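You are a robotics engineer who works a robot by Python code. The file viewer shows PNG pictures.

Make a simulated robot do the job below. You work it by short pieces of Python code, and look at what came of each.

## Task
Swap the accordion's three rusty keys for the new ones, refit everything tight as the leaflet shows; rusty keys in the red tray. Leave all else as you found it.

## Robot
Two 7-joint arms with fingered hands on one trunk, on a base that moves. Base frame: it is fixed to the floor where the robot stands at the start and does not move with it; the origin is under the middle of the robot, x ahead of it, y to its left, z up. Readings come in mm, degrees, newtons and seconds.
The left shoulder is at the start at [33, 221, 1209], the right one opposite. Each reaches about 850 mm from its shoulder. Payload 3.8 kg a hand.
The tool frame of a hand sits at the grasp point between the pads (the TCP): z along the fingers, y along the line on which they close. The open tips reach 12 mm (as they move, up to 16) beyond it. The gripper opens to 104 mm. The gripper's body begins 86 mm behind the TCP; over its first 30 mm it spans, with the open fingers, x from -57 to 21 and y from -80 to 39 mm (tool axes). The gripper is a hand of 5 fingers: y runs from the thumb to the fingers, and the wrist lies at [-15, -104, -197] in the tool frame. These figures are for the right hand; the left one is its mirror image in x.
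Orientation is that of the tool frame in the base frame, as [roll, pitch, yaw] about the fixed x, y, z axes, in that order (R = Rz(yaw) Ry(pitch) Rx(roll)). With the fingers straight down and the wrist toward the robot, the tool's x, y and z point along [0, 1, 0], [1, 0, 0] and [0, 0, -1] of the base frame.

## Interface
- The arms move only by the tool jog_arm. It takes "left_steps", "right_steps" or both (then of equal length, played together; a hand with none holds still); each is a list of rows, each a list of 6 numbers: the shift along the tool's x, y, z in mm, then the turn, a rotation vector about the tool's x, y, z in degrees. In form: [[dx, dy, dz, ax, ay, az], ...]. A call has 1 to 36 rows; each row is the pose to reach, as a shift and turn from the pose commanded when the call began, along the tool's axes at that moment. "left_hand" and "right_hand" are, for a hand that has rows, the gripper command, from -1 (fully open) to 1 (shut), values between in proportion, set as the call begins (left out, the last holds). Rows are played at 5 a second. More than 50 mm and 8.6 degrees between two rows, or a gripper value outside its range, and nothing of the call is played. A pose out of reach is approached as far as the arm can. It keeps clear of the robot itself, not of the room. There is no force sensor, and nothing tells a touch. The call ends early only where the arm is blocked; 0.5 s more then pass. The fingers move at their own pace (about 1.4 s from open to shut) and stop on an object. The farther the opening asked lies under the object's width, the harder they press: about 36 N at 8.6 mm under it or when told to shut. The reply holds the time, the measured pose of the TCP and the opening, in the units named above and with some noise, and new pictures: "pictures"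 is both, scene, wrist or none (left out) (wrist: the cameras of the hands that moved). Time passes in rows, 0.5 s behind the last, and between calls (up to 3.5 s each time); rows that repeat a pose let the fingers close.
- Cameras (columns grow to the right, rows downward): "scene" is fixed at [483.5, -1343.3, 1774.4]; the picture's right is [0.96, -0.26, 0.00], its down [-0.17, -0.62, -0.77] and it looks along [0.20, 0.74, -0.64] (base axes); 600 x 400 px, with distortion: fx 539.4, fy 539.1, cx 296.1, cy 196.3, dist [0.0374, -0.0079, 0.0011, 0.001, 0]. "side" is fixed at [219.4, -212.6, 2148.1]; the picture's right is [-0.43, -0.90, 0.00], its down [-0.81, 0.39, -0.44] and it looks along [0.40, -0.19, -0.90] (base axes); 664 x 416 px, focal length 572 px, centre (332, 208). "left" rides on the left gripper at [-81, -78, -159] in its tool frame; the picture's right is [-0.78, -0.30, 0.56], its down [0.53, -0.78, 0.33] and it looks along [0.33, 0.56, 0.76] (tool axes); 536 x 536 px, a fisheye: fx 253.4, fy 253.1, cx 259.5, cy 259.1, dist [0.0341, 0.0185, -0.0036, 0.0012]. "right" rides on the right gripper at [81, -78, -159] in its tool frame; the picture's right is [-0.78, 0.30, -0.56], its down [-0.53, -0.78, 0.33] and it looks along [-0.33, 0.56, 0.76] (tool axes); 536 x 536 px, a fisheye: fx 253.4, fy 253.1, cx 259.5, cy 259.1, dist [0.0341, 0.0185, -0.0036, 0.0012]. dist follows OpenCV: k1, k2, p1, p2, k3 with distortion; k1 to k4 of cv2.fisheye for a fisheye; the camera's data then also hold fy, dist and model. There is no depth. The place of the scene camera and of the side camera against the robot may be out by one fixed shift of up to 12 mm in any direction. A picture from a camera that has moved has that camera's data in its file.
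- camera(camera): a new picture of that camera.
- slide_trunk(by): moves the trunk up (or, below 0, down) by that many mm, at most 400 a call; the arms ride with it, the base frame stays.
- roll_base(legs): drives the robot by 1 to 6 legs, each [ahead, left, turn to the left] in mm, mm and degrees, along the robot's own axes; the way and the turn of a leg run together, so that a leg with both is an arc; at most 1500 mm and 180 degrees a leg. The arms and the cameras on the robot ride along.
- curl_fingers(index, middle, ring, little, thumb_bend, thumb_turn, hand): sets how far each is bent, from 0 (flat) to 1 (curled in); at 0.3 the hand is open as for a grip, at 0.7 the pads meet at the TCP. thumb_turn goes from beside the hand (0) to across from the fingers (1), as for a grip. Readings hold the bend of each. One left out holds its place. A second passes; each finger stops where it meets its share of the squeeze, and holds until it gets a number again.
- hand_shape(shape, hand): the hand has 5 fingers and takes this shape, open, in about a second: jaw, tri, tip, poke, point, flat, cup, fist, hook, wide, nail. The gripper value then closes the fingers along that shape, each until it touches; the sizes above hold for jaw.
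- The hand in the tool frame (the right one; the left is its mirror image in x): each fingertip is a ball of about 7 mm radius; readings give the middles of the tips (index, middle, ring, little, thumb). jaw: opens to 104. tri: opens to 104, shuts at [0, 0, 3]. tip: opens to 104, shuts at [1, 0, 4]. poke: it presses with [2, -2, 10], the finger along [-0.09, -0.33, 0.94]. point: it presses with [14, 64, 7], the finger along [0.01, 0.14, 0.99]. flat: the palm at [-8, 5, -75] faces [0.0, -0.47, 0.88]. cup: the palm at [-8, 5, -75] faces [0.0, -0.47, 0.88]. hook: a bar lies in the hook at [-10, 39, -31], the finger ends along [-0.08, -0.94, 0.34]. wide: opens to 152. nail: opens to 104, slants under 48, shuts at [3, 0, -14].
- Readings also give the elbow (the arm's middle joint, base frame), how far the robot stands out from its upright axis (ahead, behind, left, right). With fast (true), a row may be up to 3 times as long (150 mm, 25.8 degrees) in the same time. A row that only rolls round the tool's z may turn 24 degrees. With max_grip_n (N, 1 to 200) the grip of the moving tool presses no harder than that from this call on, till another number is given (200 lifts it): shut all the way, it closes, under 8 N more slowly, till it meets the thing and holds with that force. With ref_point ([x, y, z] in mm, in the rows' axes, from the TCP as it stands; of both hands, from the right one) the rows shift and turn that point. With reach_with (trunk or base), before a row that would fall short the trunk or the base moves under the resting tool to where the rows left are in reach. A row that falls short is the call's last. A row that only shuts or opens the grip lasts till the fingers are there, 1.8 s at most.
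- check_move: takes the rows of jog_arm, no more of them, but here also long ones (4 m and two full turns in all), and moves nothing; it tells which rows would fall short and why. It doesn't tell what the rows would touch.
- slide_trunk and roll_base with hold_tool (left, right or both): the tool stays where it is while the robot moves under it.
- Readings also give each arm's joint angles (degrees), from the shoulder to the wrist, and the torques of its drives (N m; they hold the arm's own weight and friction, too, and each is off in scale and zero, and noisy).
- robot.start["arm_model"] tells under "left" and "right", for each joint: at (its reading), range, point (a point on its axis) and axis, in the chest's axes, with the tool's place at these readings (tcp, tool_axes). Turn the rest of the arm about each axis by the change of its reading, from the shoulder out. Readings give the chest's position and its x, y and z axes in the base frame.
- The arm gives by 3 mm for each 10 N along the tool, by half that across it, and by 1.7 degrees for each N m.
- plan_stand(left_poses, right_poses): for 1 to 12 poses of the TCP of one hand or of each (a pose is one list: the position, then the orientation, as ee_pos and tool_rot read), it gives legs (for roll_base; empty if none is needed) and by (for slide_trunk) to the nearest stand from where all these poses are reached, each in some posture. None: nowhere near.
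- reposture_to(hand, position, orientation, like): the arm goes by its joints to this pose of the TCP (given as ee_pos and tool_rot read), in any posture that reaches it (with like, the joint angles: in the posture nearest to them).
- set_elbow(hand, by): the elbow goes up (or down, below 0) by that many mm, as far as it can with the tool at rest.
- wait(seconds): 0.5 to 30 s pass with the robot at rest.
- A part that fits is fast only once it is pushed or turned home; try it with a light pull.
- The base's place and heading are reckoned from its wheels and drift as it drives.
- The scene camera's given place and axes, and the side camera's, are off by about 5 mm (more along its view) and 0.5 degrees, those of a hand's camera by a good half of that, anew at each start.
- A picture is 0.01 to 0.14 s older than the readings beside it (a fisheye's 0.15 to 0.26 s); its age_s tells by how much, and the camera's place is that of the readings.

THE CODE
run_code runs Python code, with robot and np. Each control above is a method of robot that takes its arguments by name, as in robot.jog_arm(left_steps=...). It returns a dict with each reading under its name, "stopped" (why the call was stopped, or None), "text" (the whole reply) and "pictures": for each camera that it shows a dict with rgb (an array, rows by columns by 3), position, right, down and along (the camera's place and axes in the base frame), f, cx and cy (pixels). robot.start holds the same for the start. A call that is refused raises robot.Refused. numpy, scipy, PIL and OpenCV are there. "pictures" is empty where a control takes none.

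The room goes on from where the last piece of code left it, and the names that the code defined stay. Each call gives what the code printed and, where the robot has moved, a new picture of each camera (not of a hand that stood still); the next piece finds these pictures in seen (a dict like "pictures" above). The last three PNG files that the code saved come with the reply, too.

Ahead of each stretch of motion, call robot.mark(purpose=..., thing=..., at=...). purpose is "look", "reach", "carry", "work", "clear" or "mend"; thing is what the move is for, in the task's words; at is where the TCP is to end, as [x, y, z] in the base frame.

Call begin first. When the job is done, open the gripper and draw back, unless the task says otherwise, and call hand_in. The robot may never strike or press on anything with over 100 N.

Request:
begin()

```text
The code runs in /workdir/runs/start0.
clock: 0.0
left_ee_pos: [483.0, -94.3, 1081.1]
left_tool_rot: [-180.0, 0.1, 90.0]
left_finger_gap: 103.5
left_shape: jaw
left_bend: [0.3, 0.3, 0.3, 0.3, 0.3, 0.97]
left_fingertips: [[-6.2, 58.1, 2.6], [11.1, 59.4, 4.5], [28.4, 60.2, 0.0], [43.0, 56.1, -18.1], [0.3, -58.7, 1.6]]
left_joint angles: [59.2, -10.6, -44.5, 95.1, 5.5, -114.9, 47.6]
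left_joint torques: [11.23, -5.15, 2.75, 3.61, -0.34, 0.5, -0.23]
left_elbow: [274.9, 148.2, 1063.6]
right_ee_pos: [394.9, -468.1, 1085.5]
right_tool_rot: [-180.0, 0.1, 90.0]
right_finger_gap: 103.6
right_shape: jaw
right_bend: [0.3, 0.3, 0.3, 0.3, 0.3, 0.97]
right_fingertips: [[5.2, 58.1, 3.3], [-11.1, 59.1, 3.8], [-28.0, 58.7, -0.4], [-42.6, 57.0, -19.0], [-0.3, -59.3, 1.7]]
right_joint angles: [10.8, 49.2, 38.0, 117.5, 58.9, -104.8, -0.5]
right_joint torques: [6.68, 10.27, 4.02, 2.12, 0.02, 0.77, -0.07]
right_elbow: [73.8, -452.0, 1034.9]
trunk travel left (down, up): [-283.0, 173.0]
robot x, y, heading: [1.3, -2.4, -0.0]
stands out: [558.0, 316.0, 290.0, 530.0]
chest position: [-5.6, 0.2, 1211.8]
chest axes: [[0.9968, 0.0, -0.0801], [0.0, 1.0, 0.0001], [0.0801, -0.0001, 0.9968]]
at 0 s; pictures: scene, right, left, side
```

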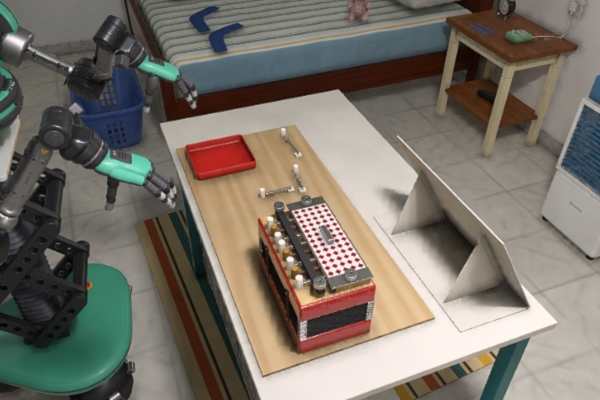

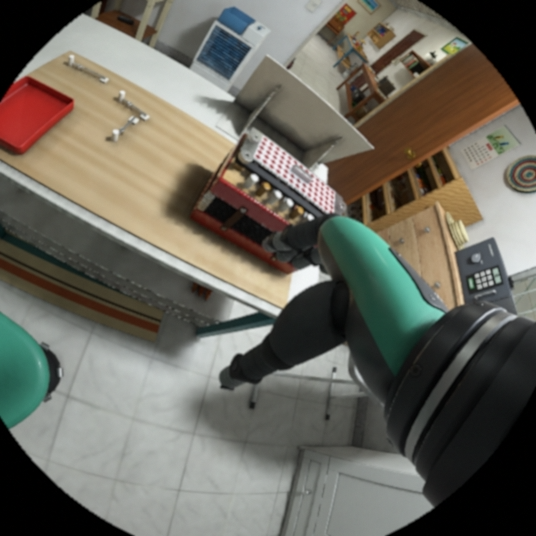

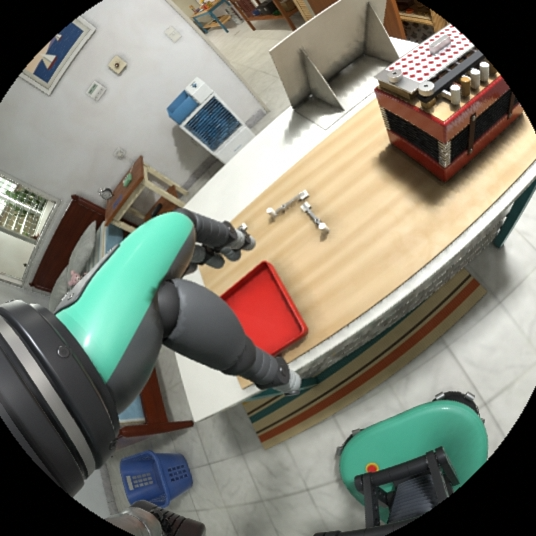

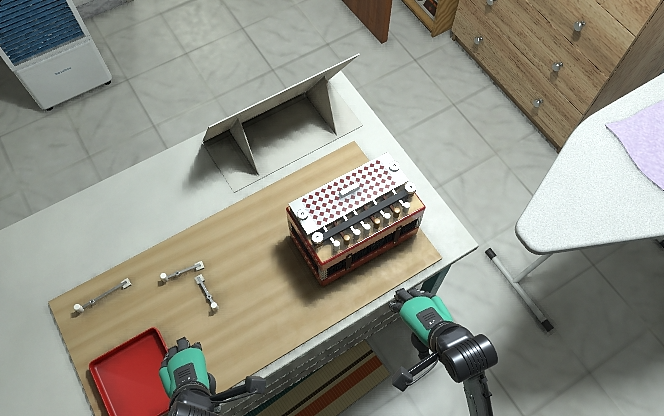

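```python
import numpy as np, cv2
from PIL import Image
st=robot.start
print(st.keys())
for k,v in st['pictures'].items():
    print(k,{a:b for a,b in v.items() if a!='rgb'})
print(st['arm_model'])
def crop(p,box,s,name):
    im=Image.fromarray(np.asarray(p['rgb']).astype(np.uint8)).crop(box)
    im=im.resize((im.width*s,im.height*s),Image.LANCZOS); im.save(name)
crop(st['pictures']['side'],(270,130,450,300),6,'a.png')
crop(st['pictures']['scene'],(230,170,400,370),6,'b.png')
crop(st['pictures']['left'],(260,0,536,200),4,'c.png')
```

```text
dict_keys(['stopped', 'text', 'clock', 'left_ee_pos', 'left_tool_rot', 'left_finger_gap', 'left_shape', 'left_bend', 'left_fingertips', 'left_joint angles', 'left_joint torques', 'left_elbow', 'right_ee_pos', 'right_tool_rot', 'right_finger_gap', 'right_shape', 'right_bend', 'right_fingertips', 'right_joint angles', 'right_joint torques', 'right_elbow', 'trunk travel left (down, up)', 'robot x, y, heading', 'stands out', 'chest position', 'chest axes', 'pictures', 'arm_model'])
scene {'position': array([  483.5, -1343.3,  1774.4]), 'right': array([ 0.9645, -0.2642,  0.    ]), 'down': array([-0.1689, -0.6167, -0.7688]), 'along': array([ 0.2031,  0.7415, -0.6395]), 'f': 539.4, 'cx': 296.1, 'cy': 196.3, 'fy': 539.1, 'dist': array([ 0.0374, -0.0079,  0.0011,  0.001 ,  0.    ]), 'model': 'radial', 'age_s': 0.024}
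right {'position': array([ 316.3, -385.9, 1246.3]), 'right': array([ 0.2944, -0.7773,  0.556 ]), 'down': array([-0.7778, -0.5329, -0.3332]), 'along': array([ 0.5553, -0.3344, -0.7615]), 'f': 253.4, 'cx': 259.5, 'cy': 259.1, 'fy': 253.1, 'dist': array([ 0.0341,  0.0185, -0.0036,  0.0012]), 'model': 'fisheye', 'age_s': 0.179}
left {'position': array([ 403. , -176.4, 1238.9]), 'right': array([-0.2966, -0.7758, -0.557 ]), 'down': array([-0.7772,  0.535 , -0.3314]), 'along': array([ 0.555 ,  0.3347, -0.7615]), 'f': 253.4, 'cx': 259.5, 'cy': 259.1, 'fy': 253.1, 'dist': array([ 0.0341,  0.0185, -0.0036,  0.0012]), 'model': 'fisheye', 'age_s': 0.246}
side {'position': array([ 219.4, -212.6, 2148.1]), 'right': array([-0.4306, -0.9026,  0.    ]), 'down': array([-0.8091,  0.386 , -0.4431]), 'along': array([ 0.3999, -0.1908, -0.8965]), 'f': 571.5, 'cx': 332.0, 'cy': 208.0, 'age_s': 0.021}
{'left': {'at': [59.19, -10.55, -44.54, 95.13, 5.54, -114.87, 47.64], 'range': [[-66.0, 170.0], [-23.0, 147.0], [-147.0, 147.0], [2.0, 144.0], [-164.0, 164.0], [-115.0, 115.0], [-172.0, 172.0]], 'point': [[39.8, 152.3, 0.2], [39.8, 221.3, 0.2], [113.7, 205.2, -43.9], [293.9, 147.4, -126.7], [338.1, 69.8, -64.1], [377.9, -79.7, 96.5], [414.4, -79.7, 55.4]], 'axis': [[0.0, -1.0, 0.0001], [0.512, 0.0001, 0.859], [-0.8444, 0.1833, 0.5033], [-0.4713, -0.7008, -0.5355], [-0.1781, 0.6703, -0.7204], [-0.5525, -0.6739, -0.4904], [-0.6638, 0.0, 0.7479]], 'slides': [False, False, False, False, False, False, False], 'tcp': [497.8, -94.7, -91.7], 'tool_axes': [[-0.0002, 1.0, -0.0002], [0.9968, 0.0002, 0.0801], [0.0801, -0.0002, -0.9968]]}, 'right': {'at': [10.77, 49.15, 38.01, 117.48, 58.86, -104.85, -0.49], 'range': [[-66.0, 170.0], [-23.0, 147.0], [-147.0, 147.0], [2.0, 144.0], [-164.0, 164.0], [-115.0, 115.0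], [-172.0, 172.0]], 'point': [[39.7, -151.9, 0.3], [39.7, -220.9, 0.3], [50.5, -287.2, -56.0], [95.8, -453.8, -169.4], [166.4, -480.0, -90.6], [289.7, -481.8, 95.3], [326.2, -481.8, 54.1]], 'axis': [[0.0, -1.0, 0.0001], [-0.9823, 0.0, -0.1871], [0.1223, -0.7565, -0.6424], [-0.7165, -0.5152, 0.4703], [0.5529, -0.0081, 0.8332], [-0.0063, -1.0, -0.0056], [0.6638, 0.0, -0.7479]], 'slides': [False, False, False, False, False, False, False], 'tcp': [409.6, -466.8, -93.0], 'tool_axes': [[-0.0001, 1.0, -0.0001], [0.9968, 0.0001, 0.08], [0.08, -0.0001, -0.9968]]}}
at 0 s; pictures: a.png, b.png, c.png
```

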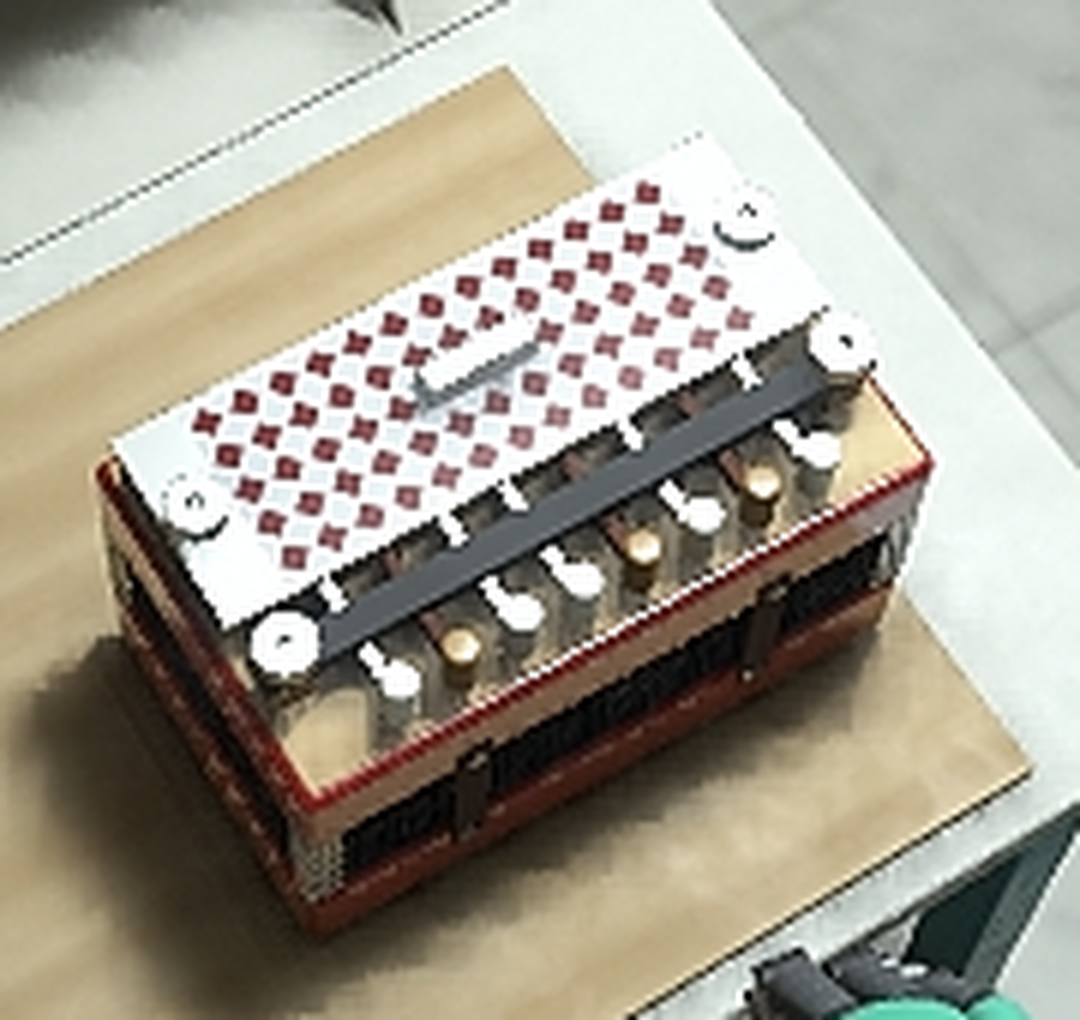

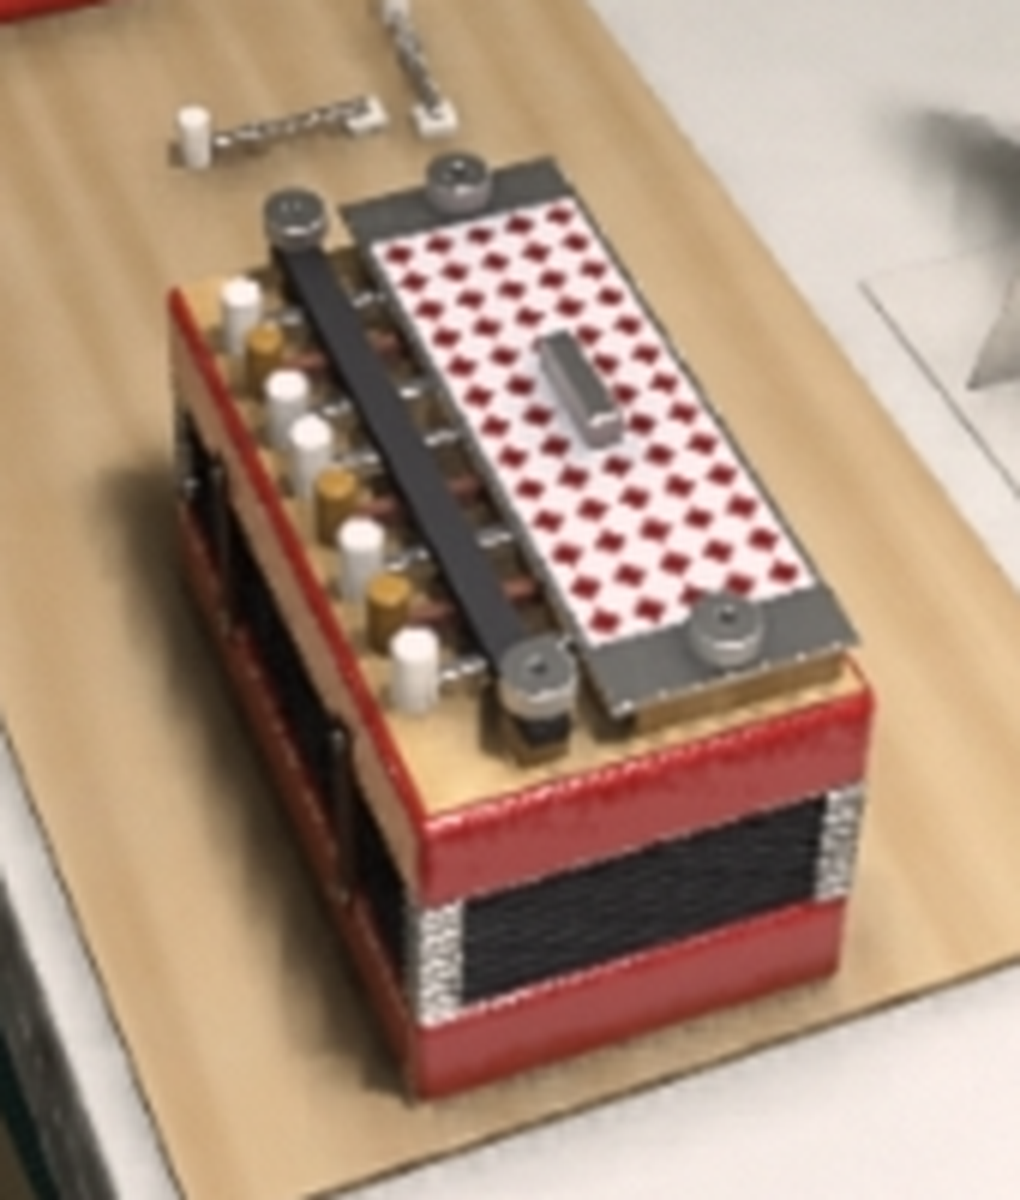

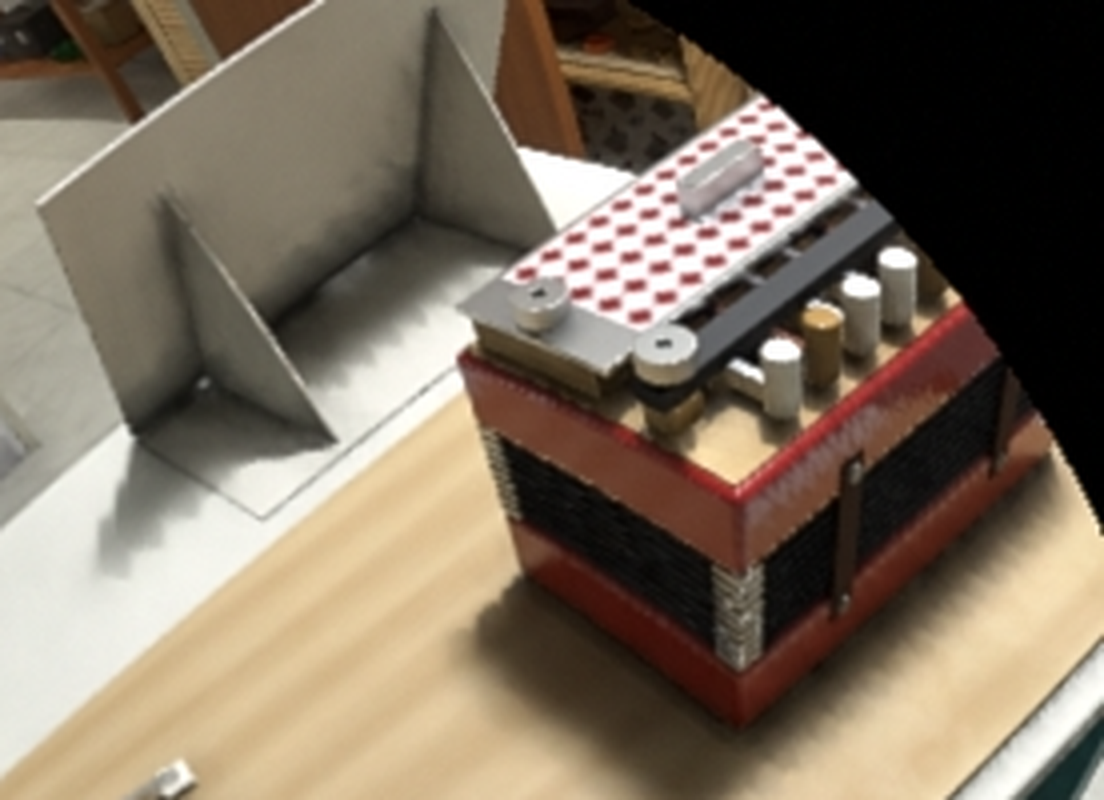

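```python
from scipy.spatial.transform import Rotation as Rot
from scipy.optimize import least_squares
np.set_printoptions(precision=1,suppress=True,linewidth=160)
def Kof(p): return np.array([[p['f'],0,p['cx']],[0,p.get('fy',p['f']),p['cy']],[0,0,1.]])
def Rof(p): return np.array([p['right'],p['down'],p['along']],float)
def ray(p,uv):
    uv=np.array(uv,float).reshape(1,1,2)
    m=p.get('model')
    if m=='fisheye':
        x=(uv[0,0,0]-p['cx'])/p['f']; y=(uv[0,0,1]-p['cy'])/p['fy']; td=np.hypot(x,y); k=p['dist']; t=td
        for _ in range(20):
            f=t*(1+k[0]*t**2+k[1]*t**4+k[2]*t**6+k[3]*t**8)-td
            t-=f/(1+3*k[0]*t**2+5*k[1]*t**4+7*k[2]*t**6+9*k[3]*t**8)
        d=np.array([np.sin(t)*x/max(td,1e-9),np.sin(t)*y/max(td,1e-9),np.cos(t)])
    else:
        n=cv2.undistortPoints(uv,Kof(p),np.array(p.get('dist',np.zeros(5)),float))[0,0]
        d=np.array([n[0],n[1],1.])
    d=Rof(p).T@d
    return np.array(p['position'],float),d/np.linalg.norm(d)
def proj(p,P):
    P=np.atleast_2d(np.array(P,float))
    c=(P-p['position'])@Rof(p).T
    if p.get('model')=='fisheye':
        r=np.hypot(c[:,0],c[:,1]); t=np.arctan2(r,c[:,2]); k=p['dist']
        td=t*(1+k[0]*t**2+k[1]*t**4+k[2]*t**6+k[3]*t**8)
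        s=td/np.maximum(r,1e-9)
        return np.c_[p['f']*c[:,0]*s+p['cx'],p['fy']*c[:,1]*s+p['cy']]
    x=c[:,0]/c[:,2]; y=c[:,1]/c[:,2]; k=p.get('dist',np.zeros(5)); r2=x*x+y*y
    s=1+k[0]*r2+k[1]*r2**2+k[4]*r2**3
    xd=x*s+2*k[2]*x*y+k[3]*(r2+2*x*x); yd=y*s+k[2]*(r2+2*y*y)+2*k[3]*x*y
    return np.c_[p['f']*xd+p['cx'],p.get('fy',p['f'])*yd+p['cy']]
def tri(*obs):
    A=np.zeros((3,3));b=np.zeros(3);rs=[]
    for p,uv in obs:
        o,d=ray(p,uv);M=np.eye(3)-np.outer(d,d);A+=M;b+=M@o;rs.append((o,M))
    X=np.linalg.solve(A,b)
    return X,np.array([np.linalg.norm(M@(X-o)) for o,M in rs])
def onz(p,uv,z):
    o,d=ray(p,uv); return o+d*(z-o[2])/d[2]
P0=st['pictures']; sc=P0['scene']; sd=P0['side']; L0=P0['left']; R0=P0['right']
def fa(x,y): return (270+(x+.5)/6-.5,130+(y+.5)/6-.5)
def fb(x,y): return (230+(x+.5)/6-.5,170+(y+.5)/6-.5)
def fc(x,y): return (260+(x+.5)/4-.5,(y+.5)/4-.5)
F={'barnutL':((285,641),(295,208),(665,345)),'barnutR':((845,344),(537,668),None),'grnutL':((194,501),(457,173),(541,293)),'grnutR':((746,209),(727,614),None),
'k1':((401,681),(241,291),(781,349)),'k2':((461,645),(264,336),(821,317)),'k3':((520,613),(286,381),(860,286)),'k4':((582,580),(310,429),(898,258)),'k5':((642,547),(335,482),None),'k6':((703,514),(361,531),None),'k7':((762,482),(388,586),None),'k8':((821,451),(414,640),None),
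'cFL':((316,806),(172,291),(738,494)),'cFR':((932,462),(428,826),None),'gr_BL':((112,443),(553,157),(457,303)),'gr_FL':((224,630),(340,207),(604,372)),'gr_BR':((703,131),(860,641),None)}
for k,(a,b,c) in F.items():
    ob=[(sd,fa(*a)),(sc,fb(*b))]
    print(k,*tri(*ob), *(tri(*ob,(L0,fc(*c))) if c else ''))
for k,a,b in [('standTL',(204,132),(398,136)),('standTR',(359,54),(503,243)),('standBR',(343,71),(530,307)),('footFR',(361,126),(461,332)),('footFL',(234,191),(374,216)),('matBR',(355,141),(434,318)),('matFR',(442,259),(263,376)),('matBL',(48,301),(297,125)),('tabFR',(479,250),(262,400)),('nk1',(77,309),(283,130)),('nk2',(163,276),(295,167)),('nk3',(214,306),(262,189))]:
    print(k,*tri((sd,a),(sc,b)))
```

```text
barnutL [ 700.2 -405.5  951.6] [2.2 2.2] [ 695.4 -413.9  963.7] [10.7  4.3  8.8]
barnutR [ 720.3 -658.7  954.1] [1.8 1.8]
grnutL [ 768.8 -398.8  949.5] [3.1 3.1] [ 763.4 -407.9  963.2] [11.5  5.5  9.3]
grnutR [ 790.4 -652.4  954.5] [2.8 2.8]
k1 [ 669.8 -439.5  944.4] [1.6 1.6] [ 665.1 -447.7  957.5] [10.7  4.8  9. ]
k2 [ 672.7 -466.6  944.7] [2. 2.] [ 667.8 -474.4  957.9] [10.8  4.9  9. ]
k3 [ 674.8 -492.9  944.9] [2.1 2.1] [ 669.6 -500.7  958.9] [11.2  5.3  9.4]
k4 [ 676.9 -520.5  945.6] [1.9 1.9] [ 671.5 -527.8  959.4] [11.   5.2  9.4]
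k5 [ 679.5 -548.   944.7] [2.2 2.2]
k6 [ 681.6 -575.5  946.4] [1.8 1.8]
k7 [ 684.  -602.8  946. ] [1.8 1.8]
k8 [ 685.7 -629.8  946.9] [1.7 1.7]
cFL [ 650.7 -394.1  909.1] [1.2 1.2] [ 646.9 -402.4  921.6] [10.2  4.1  8.5]
cFR [ 676.3 -680.1  911.6] [1.3 1.3]
gr_BL [ 813.8 -382.3  934.3] [2.5 2.5] [ 808.3 -391.6  949.1] [11.5  6.   9.4]
gr_FL [ 722.1 -389.1  933.5] [2. 2.] [ 717.3 -398.2  947. ] [11.2  4.8  9.2]
gr_BR [ 838.2 -660.5  936.7] [4.1 4.1]
standTL [1054.1 -267.8  991.3] [0.5 0.5]
standTR [1089.5 -705.5 1010.9] [3.4 3.4]
standBR [1208.3 -724.   799.3] [8.4 8.4]
footFR [1054.5 -707.8  734.3] [3.2 3.2]
footFL [1007.4 -288.3  742.1] [3.8 3.8]
matBR [1006.9 -664.   747.2] [3.8 3.8]
matFR [ 585.4 -707.1  746. ] [0.7 0.7]
matBL [925.7 257.2 728.2] [0.5 0.5]
tabFR [ 560.9 -787.8  792.5] [6.2 6.2]
nk1 [856.2 185.1 763.7] [0.9 0.9]
nk2 [841.5 -35.8 768.6] [3.9 3.9]
nk3 [ 713.3 -125.5  775.1] [0.4 0.4]
at 0 s; pictures: none, as the robot has not moved
```

```python
def ortho(p,z,xr,yr,res,grid=None,interp=cv2.INTER_CUBIC):
    # picture up = +x, picture left = +y
    xs=np.arange(xr[1],xr[0],-res); ys=np.arange(yr[1],yr[0],-res)
    Y,X=np.meshgrid(ys,xs)
    P=np.c_[X.ravel(),Y.ravel(),np.full(X.size,z)]
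    uv=proj(p,P); c=(P-p['position'])@np.array(p['along'])
    uv[c<1]=-100
    im=cv2.remap(np.asarray(p['rgb']).astype(np.uint8),uv[:,0].reshape(X.shape).astype(np.float32),uv[:,1].reshape(X.shape).astype(np.float32),interp)
    im=np.ascontiguousarray(im)
    if grid:
        for x in np.arange(np.ceil(xr[0]/grid)*grid,xr[1],grid):
            r=int(round((xr[1]-x)/res)); ov=im.copy(); cv2.line(ov,(0,r),(im.shape[1],r),(0,255,255),1); im=cv2.addWeighted(ov,.4,im,.6,0); cv2.putText(im,'%d'%x,(2,r-2),0,.4,(255,0,255),1)
        for y in np.arange(np.ceil(yr[0]/grid)*grid,yr[1],grid):
            r=int(round((yr[1]-y)/res)); ov=im.copy(); cv2.line(ov,(r,0),(r,im.shape[0]),(0,255,255),1); im=cv2.addWeighted(ov,.4,im,.6,0); cv2.putText(im,'%d'%y,(r+2,12),0,.4,(255,0,255),1)
    return im
def sv(im,n): Image.fromarray(im).save(n)
sv(np.vstack([np.hstack([ortho(p,0,(-800,2800),(-2200,2000),6,500) for p in pp]) for pp in ((sc,sd),(L0,R0))]),'a.png')
sv(np.vstack([np.hstack([ortho(p,752,(0,1500),(-1400,600),2.8,200) for p in pp]) for pp in ((sc,sd),(L0,R0))]),'b.png')
crop(sc,(0,0,600,400),2,'c.png')
```

```text
at 0 s; pictures: a.png, b.png, c.png
```

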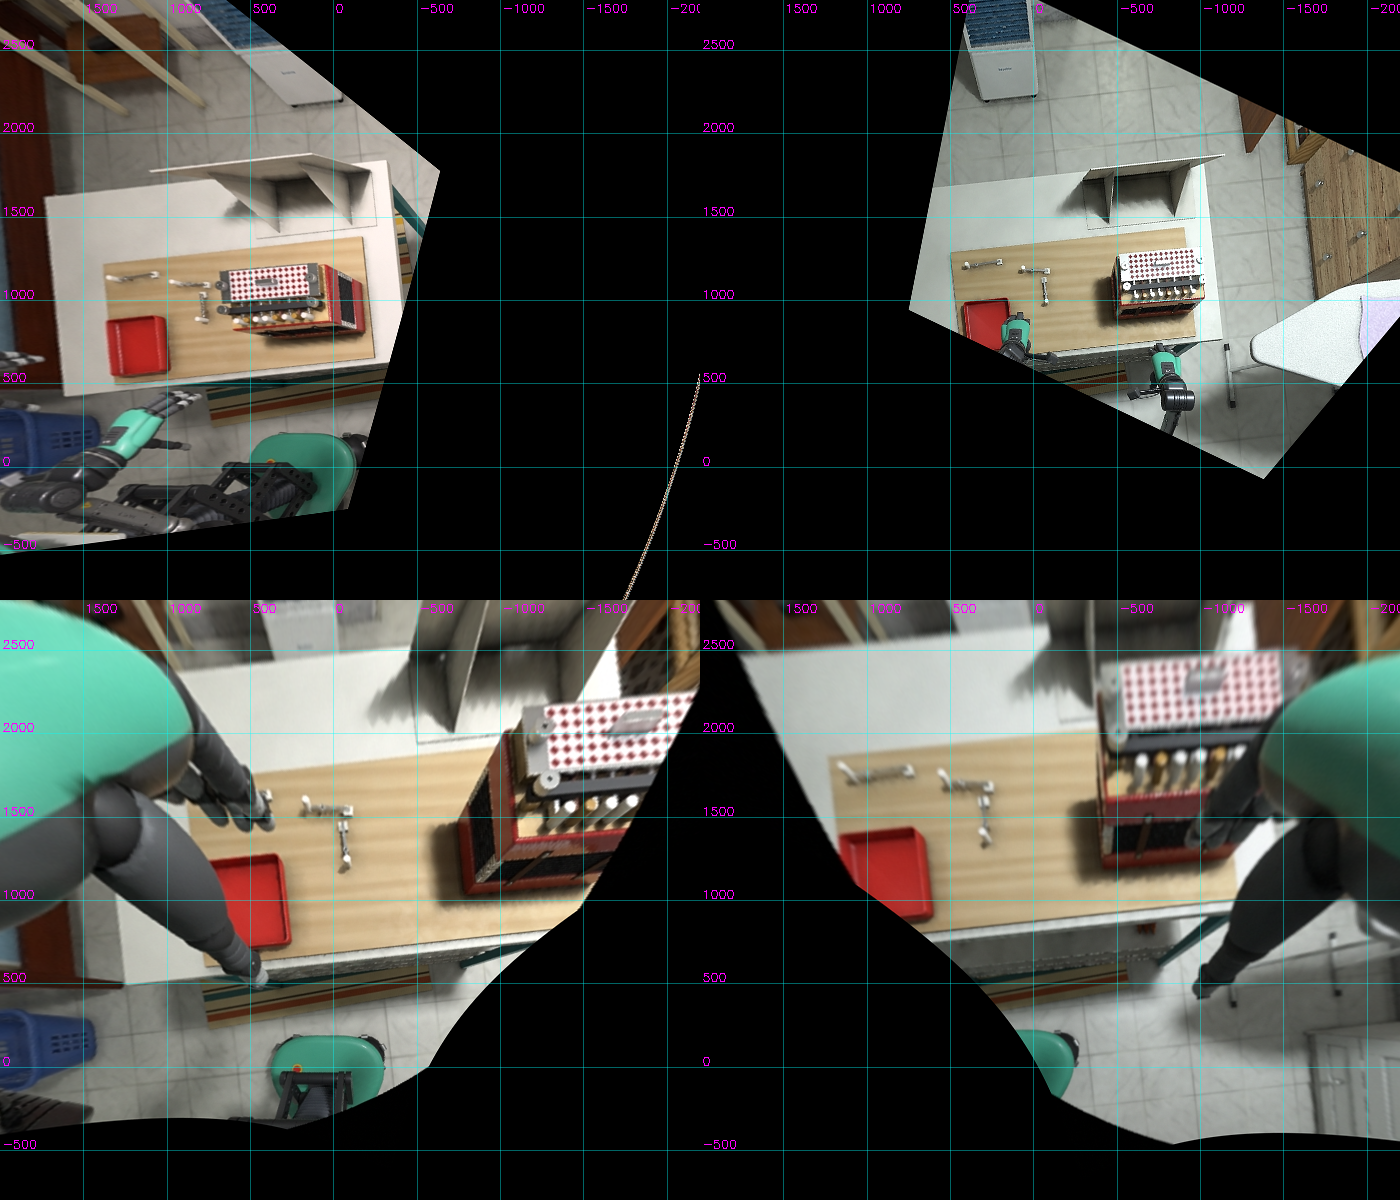

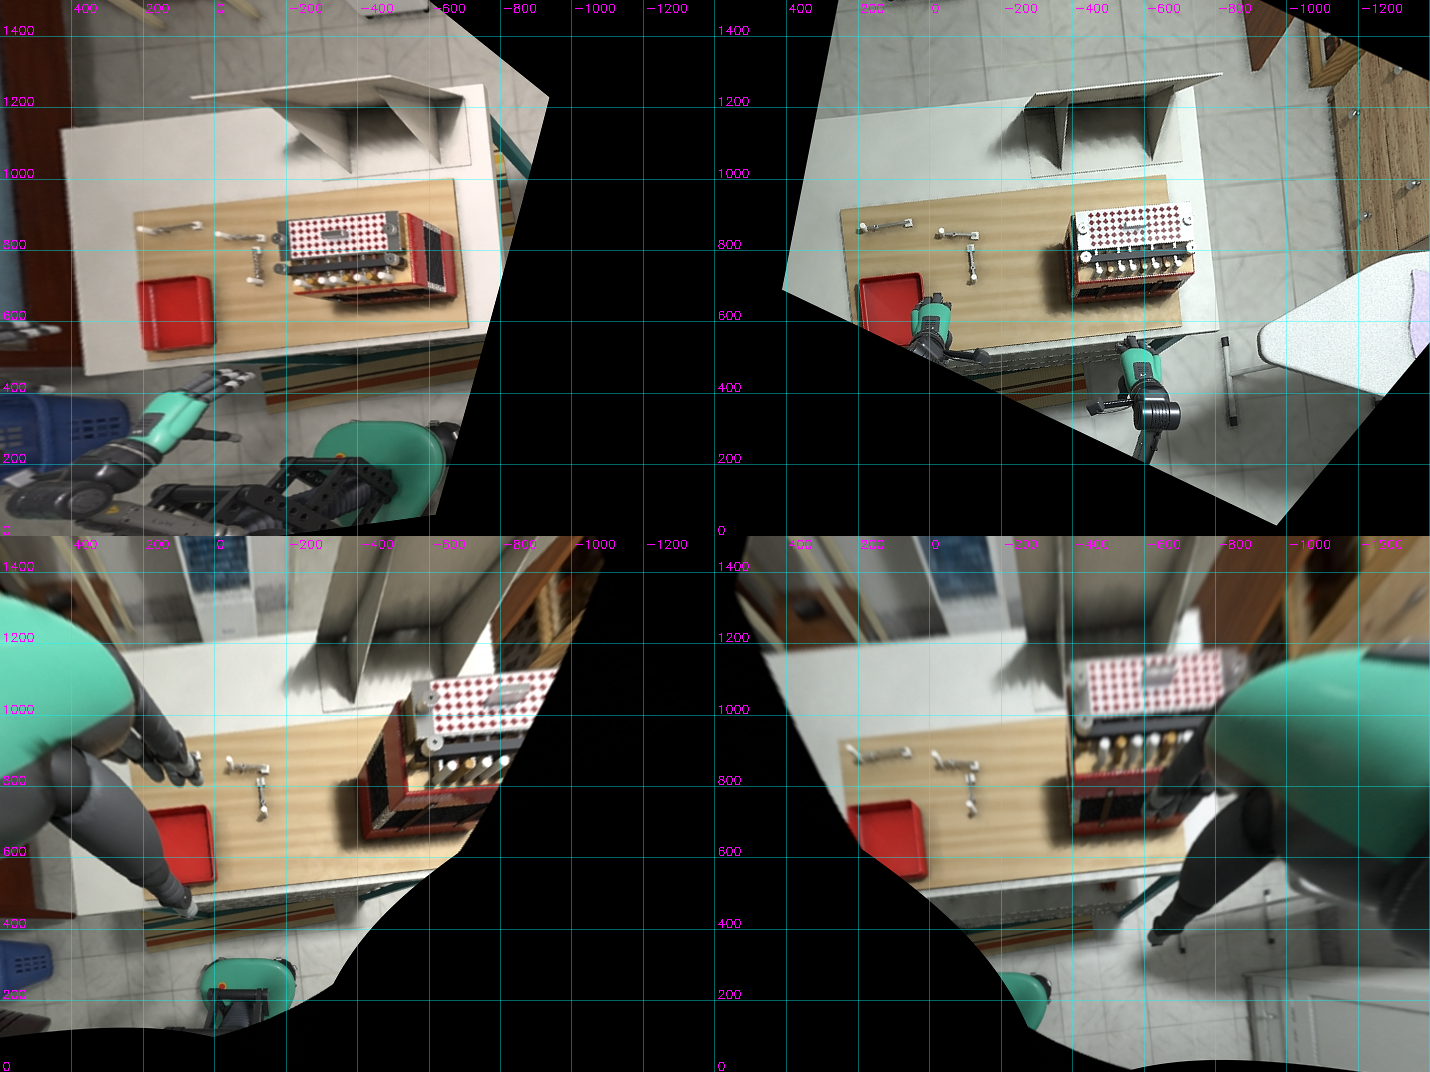

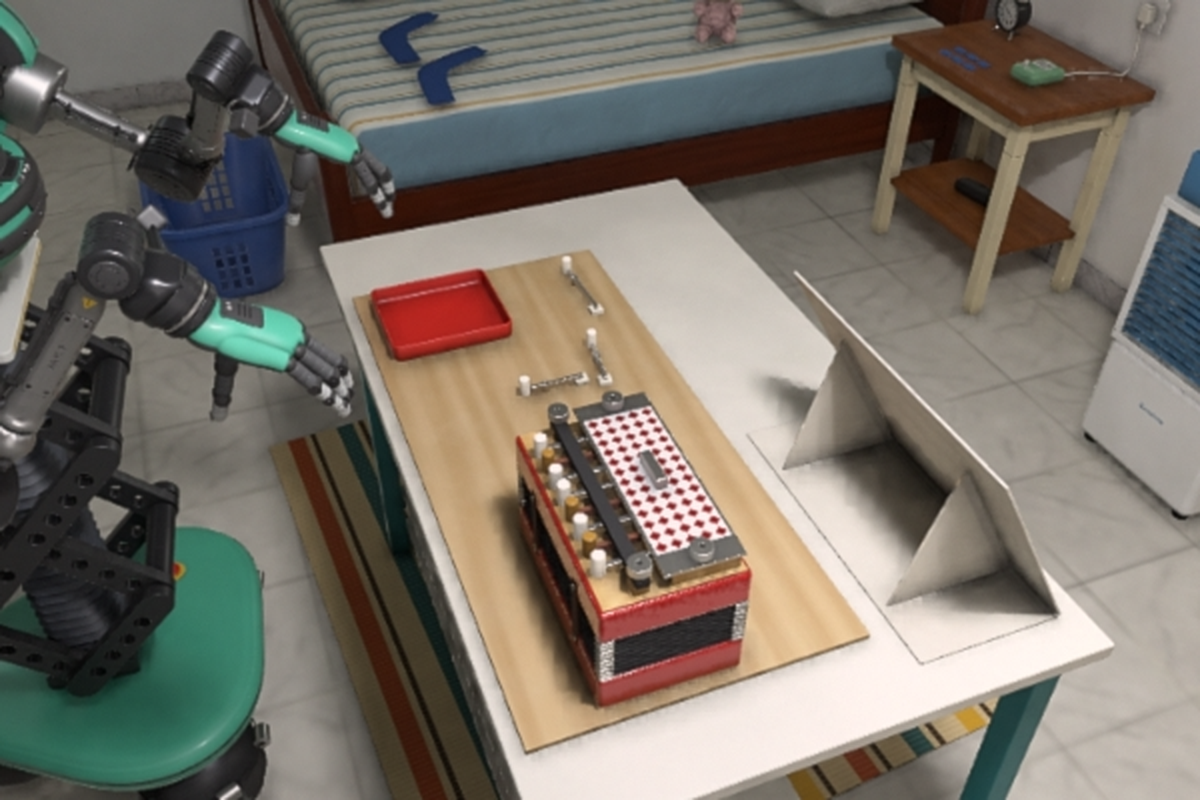

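```python
def pin(p,look,up=(0,0,1),f=600,W=1000,H=800):
    a=np.array(look,float)-p['position'];a/=np.linalg.norm(a)
    r=np.cross(a,up);r/=np.linalg.norm(r);d=np.cross(a,r)
    U,V=np.meshgrid(np.arange(W)-W/2,np.arange(H)-H/2)
    D=a*f+U[...,None]*r+V[...,None]*d
    uv=proj(p,p['position']+D.reshape(-1,3)).reshape(H,W,2).astype(np.float32)
    im=cv2.remap(np.asarray(p['rgb']).astype(np.uint8),uv[...,0],uv[...,1],cv2.INTER_CUBIC)
    return dict(rgb=im,position=np.array(p['position'],float),right=r,down=d,along=a,f=f,cx=W/2,cy=H/2)
g=lambda im,ga:(255*(im/255.)**ga).astype(np.uint8)
a=pin(R0,(550,-250,300),f=800); sv(g(a['rgb'],.6),'a.png')
b=pin(L0,(550,-250,300),f=800); sv(g(b['rgb'],.6),'b.png')
sv(g(cv2.resize(np.asarray(sd['rgb'])[260:416,200:520].astype(np.uint8),None,fx=4,fy=4,interpolation=cv2.INTER_CUBIC),.6),'c.png')
for x in (700,800,900,1000,1100,1200):
  for z in (950,1100):
    try:
        r=robot.plan_stand(right_poses=[[x,-300,z,180,0,90]])
        print(x,z,{k:v for k,v in r.items() if k not in('pictures','text')} if r else r)
    except Exception as e: print(x,z,e)
print(r['text'])
```

```text
700 950 {'stopped': None, 'legs': [[75.0, 0.0, 0.0]], 'by': 0.0}
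700 1100 {'stopped': None, 'legs': [[75.0, -75.0, 0.0]], 'by': 0.0}
800 950 {'stopped': None, 'legs': [[150.0, 0.0, 0.0]], 'by': -100.0}
800 1100 {'stopped': None, 'legs': [[225.0, 0.0, 0.0]], 'by': 0.0}
900 950 {'stopped': None, 'legs': [[225.0, 0.0, 0.0], [0.0, 0.0, 15.0]], 'by': 0.0}
900 1100 {'stopped': None, 'legs': [[225.0, -75.0, 0.0], [0.0, 0.0, 15.0]], 'by': 0.0}
1000 950 {'stopped': None, 'legs': [[225.0, -150.0, 0.0], [0.0, 0.0, 30.0]], 'by': -200.0}
1000 1100 {'stopped': None, 'legs': [[225.0, -75.0, 0.0], [0.0, 0.0, 60.0]], 'by': 0.0}
1100 950 {'stopped': None, 'legs': [[225.0, -225.0, 0.0], [0.0, 0.0, 60.0]], 'by': -100.0}
1100 1100 {'stopped': None, 'legs': [[225.0, -225.0, 0.0], [0.0, 0.0, 60.0]], 'by': 0.0}
1200 950 {'stopped': None, 'legs': None, 'by': None}
1200 1100 {'stopped': None, 'legs': None, 'by': None}
legs: None
by: None
at 0 s; pictures: scene, side, a.png, b.png, c.png
```

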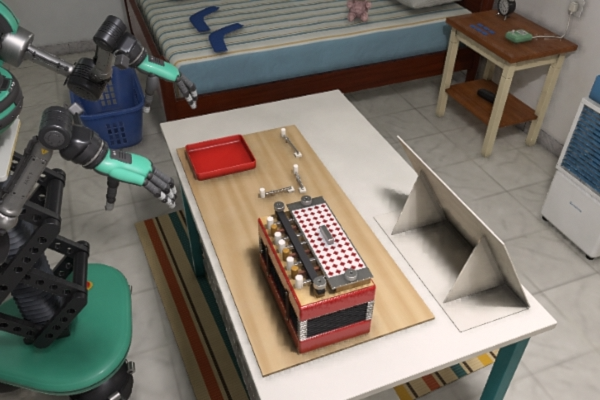

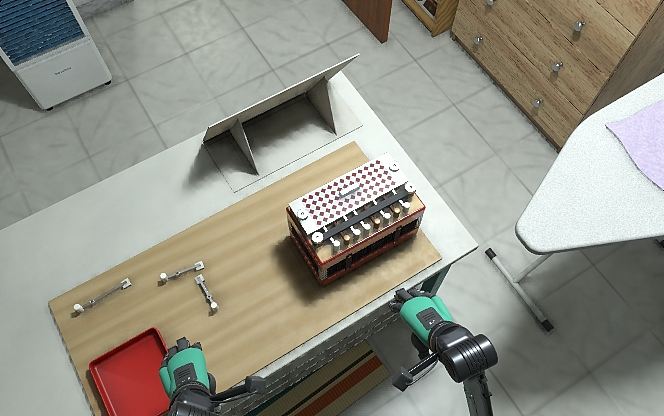

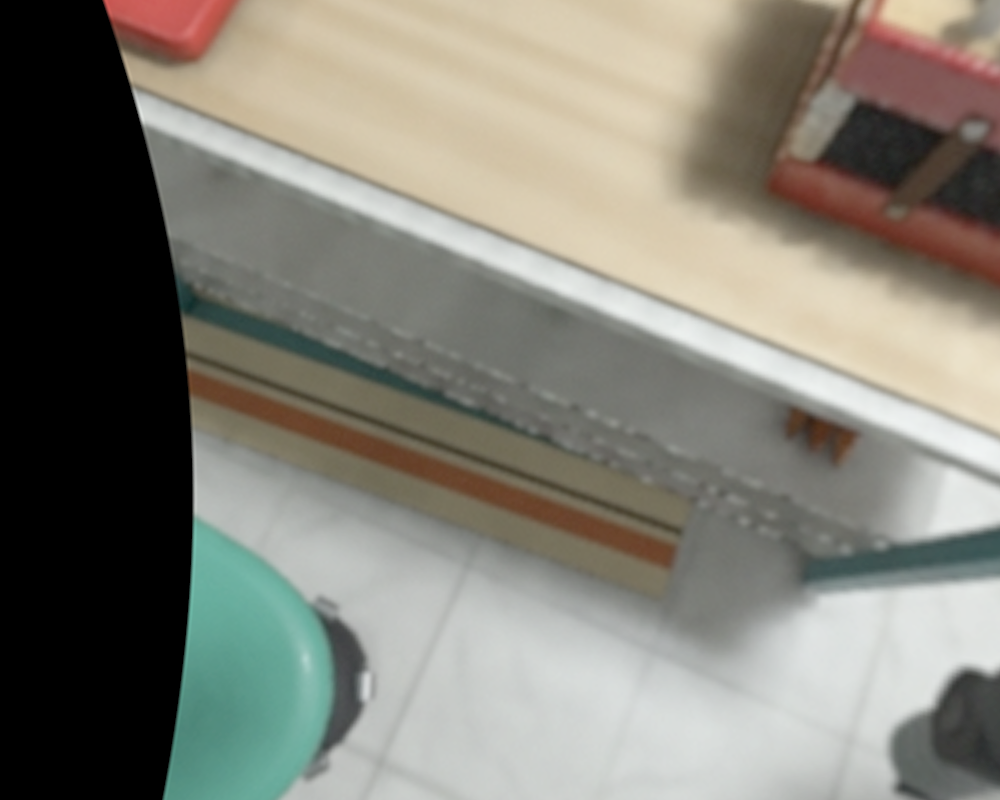

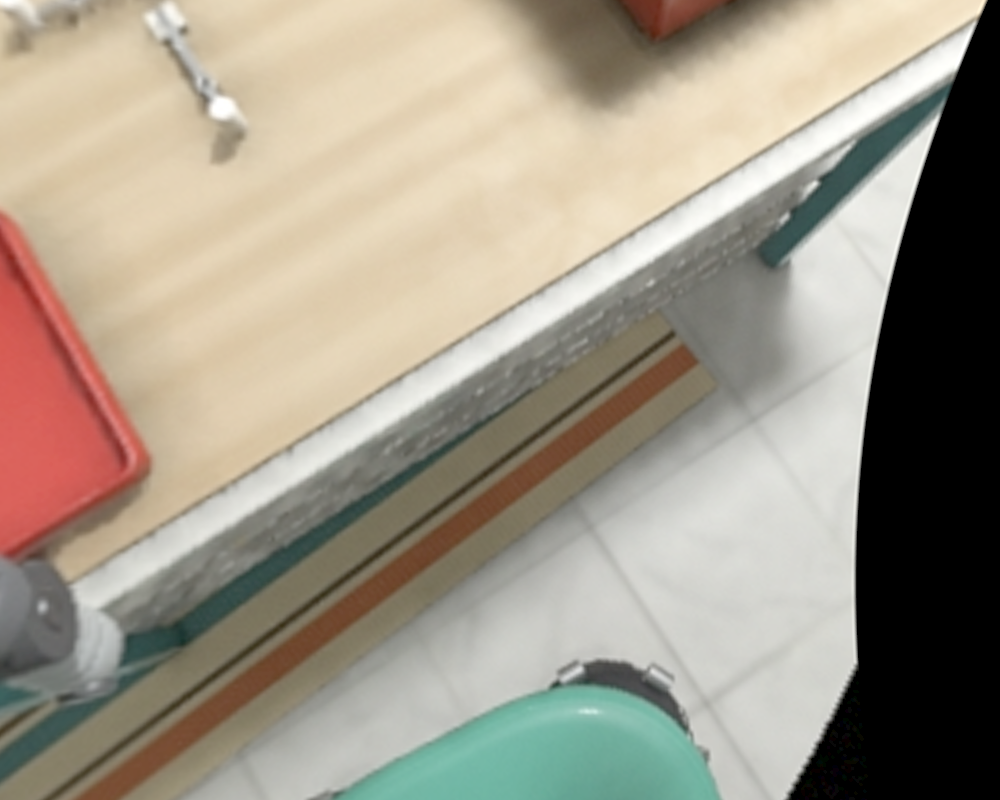

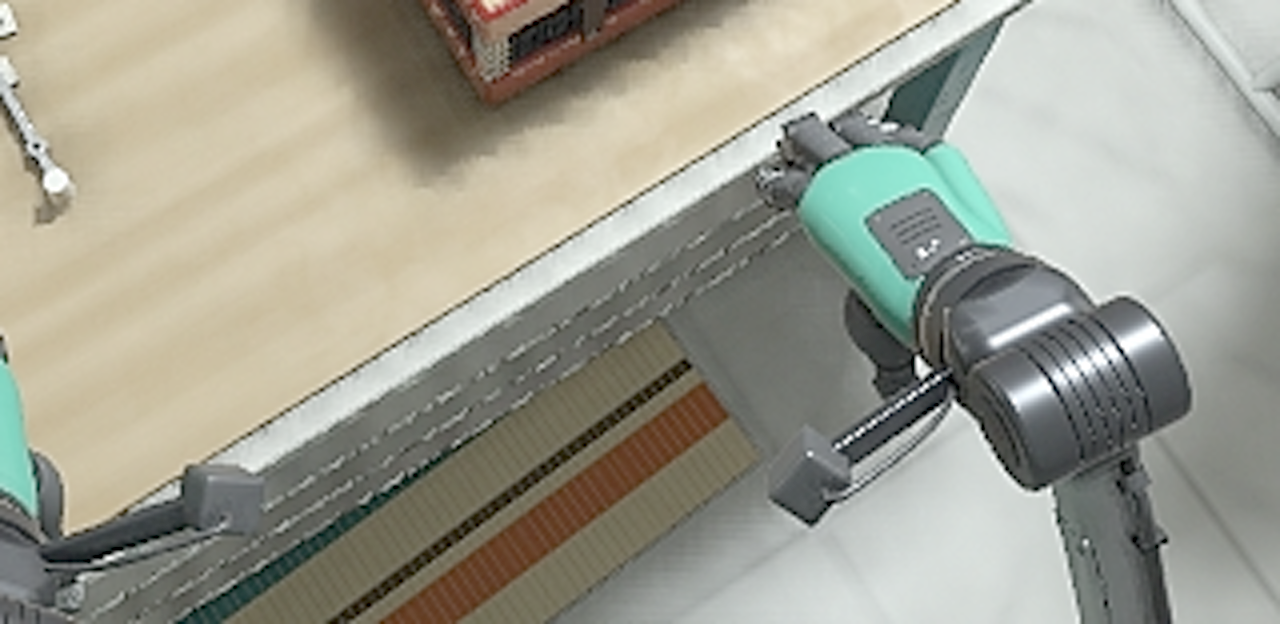

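```python
LOG=[]
def show(r,keys=('clock','stopped','robot x, y, heading','left_ee_pos','left_tool_rot','right_ee_pos','right_tool_rot')):
    for k in keys:
        if k in r: print(k,r[k])
robot.mark(purpose='look',thing='leaflet',at=[1290,-480,1081])
r=robot.roll_base(legs=[[110,810,4],[1200,0,0]])
print(r['text'])
```

```text
clock: 17.1
left_ee_pos: [1695.9, 813.2, 1080.9]
left_tool_rot: [180.0, 0.0, 93.4]
left_finger_gap: 103.9
left_shape: jaw
left_bend: [0.3, 0.3, 0.3, 0.3, 0.3, 0.97]
left_fingertips: [[-6.2, 58.1, 2.6], [11.1, 59.4, 4.5], [28.4, 60.2, 0.0], [43.0, 56.1, -18.1], [0.3, -58.7, 1.6]]
left_joint angles: [59.5, -11.9, -45.9, 94.4, 4.8, -115.3, 48.5]
left_joint torques: [11.08, -5.47, 2.3, 3.58, -0.41, 0.49, -0.23]
left_elbow: [1477.2, 1031.0, 1065.1]
right_ee_pos: [1631.4, 436.7, 1087.2]
right_tool_rot: [-179.9, 0.1, 93.4]
right_finger_gap: 103.6
right_shape: jaw
right_bend: [0.3, 0.3, 0.3, 0.3, 0.3, 0.97]
right_fingertips: [[5.2, 58.1, 3.3], [-11.1, 59.1, 3.8], [-28.0, 58.7, -0.4], [-42.6, 57.0, -19.0], [-0.3, -59.3, 1.7]]
right_joint angles: [9.5, 48.1, 40.6, 116.8, 59.1, -104.9, -2.7]
right_joint torques: [6.06, 11.04, 4.09, 2.24, 0.07, 0.8, -0.1]
right_elbow: [1307.1, 429.3, 1032.4]
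trunk travel left (down, up): [-283.0, 173.0]
robot x, y, heading: [1211.6, 880.1, 3.3]
stands out: [559.0, 353.0, 305.0, 528.0]
chest position: [1210.3, 890.9, 1215.0]
chest axes: [[0.9946, 0.0581, -0.0864], [-0.0592, 0.9982, -0.0108], [0.0856, 0.0159, 0.9962]]
stopped in leg 2: the robot was blocked (the scanner: something stands in the base's way); the commanded pose is now the measured one
at 17 s; pictures: scene, right, left, side
```

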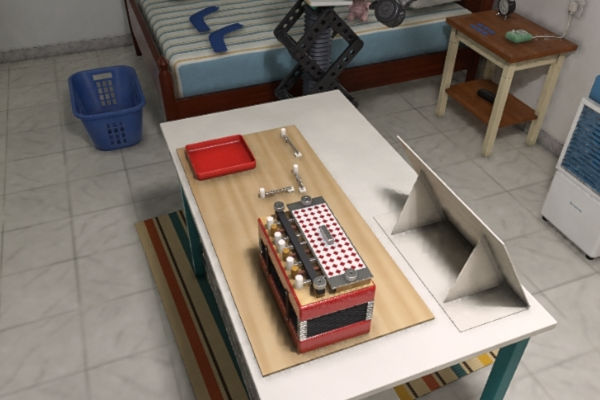

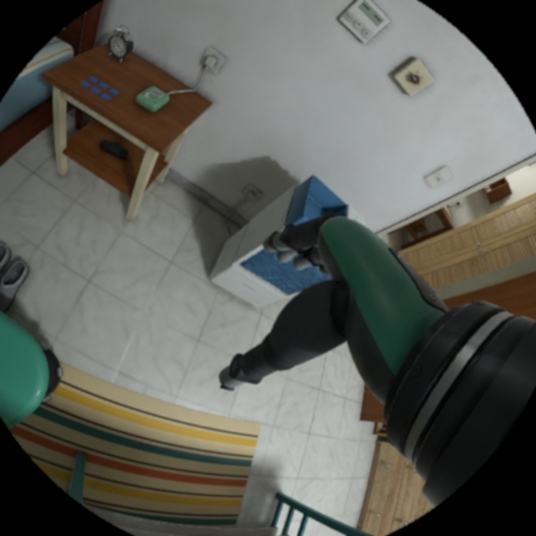

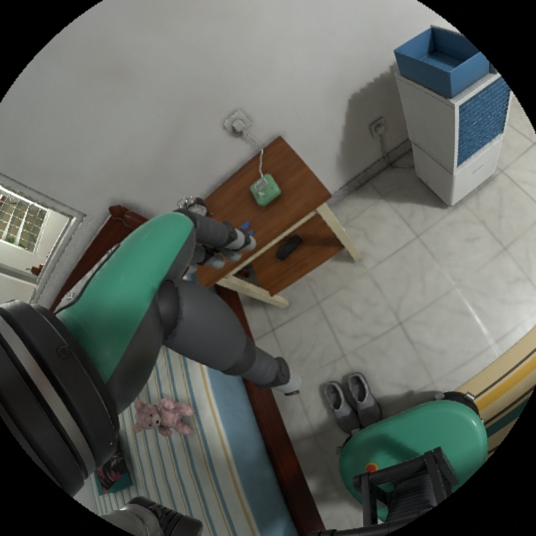

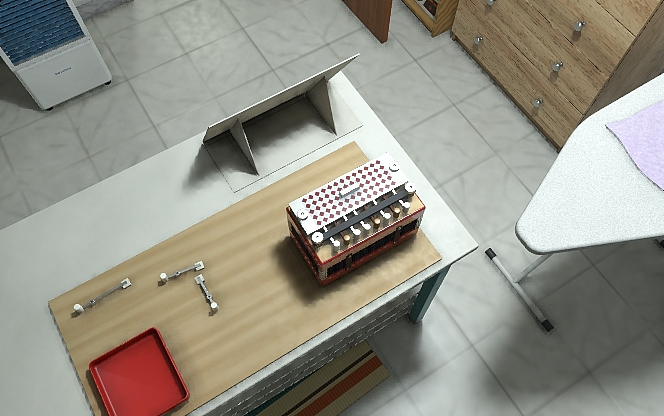

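```python
L1=robot.camera(camera='left'); print(L1['text'])
L1=L1['pictures']['left']; R1=robot.camera(camera='right')['pictures']['right']
sv(np.hstack([ortho(p,0,(600,2600),(-1000,1600),3.6,200) for p in (L1,R1)]),'a.png')
sv(pin(L1,(1600,1050,0),f=1300)['rgb'],'b.png')
sv(pin(R1,(1400,-100,200),f=600)['rgb'],'c.png')
```

```text
taken
at 17 s; pictures: a.png, b.png, c.png
```

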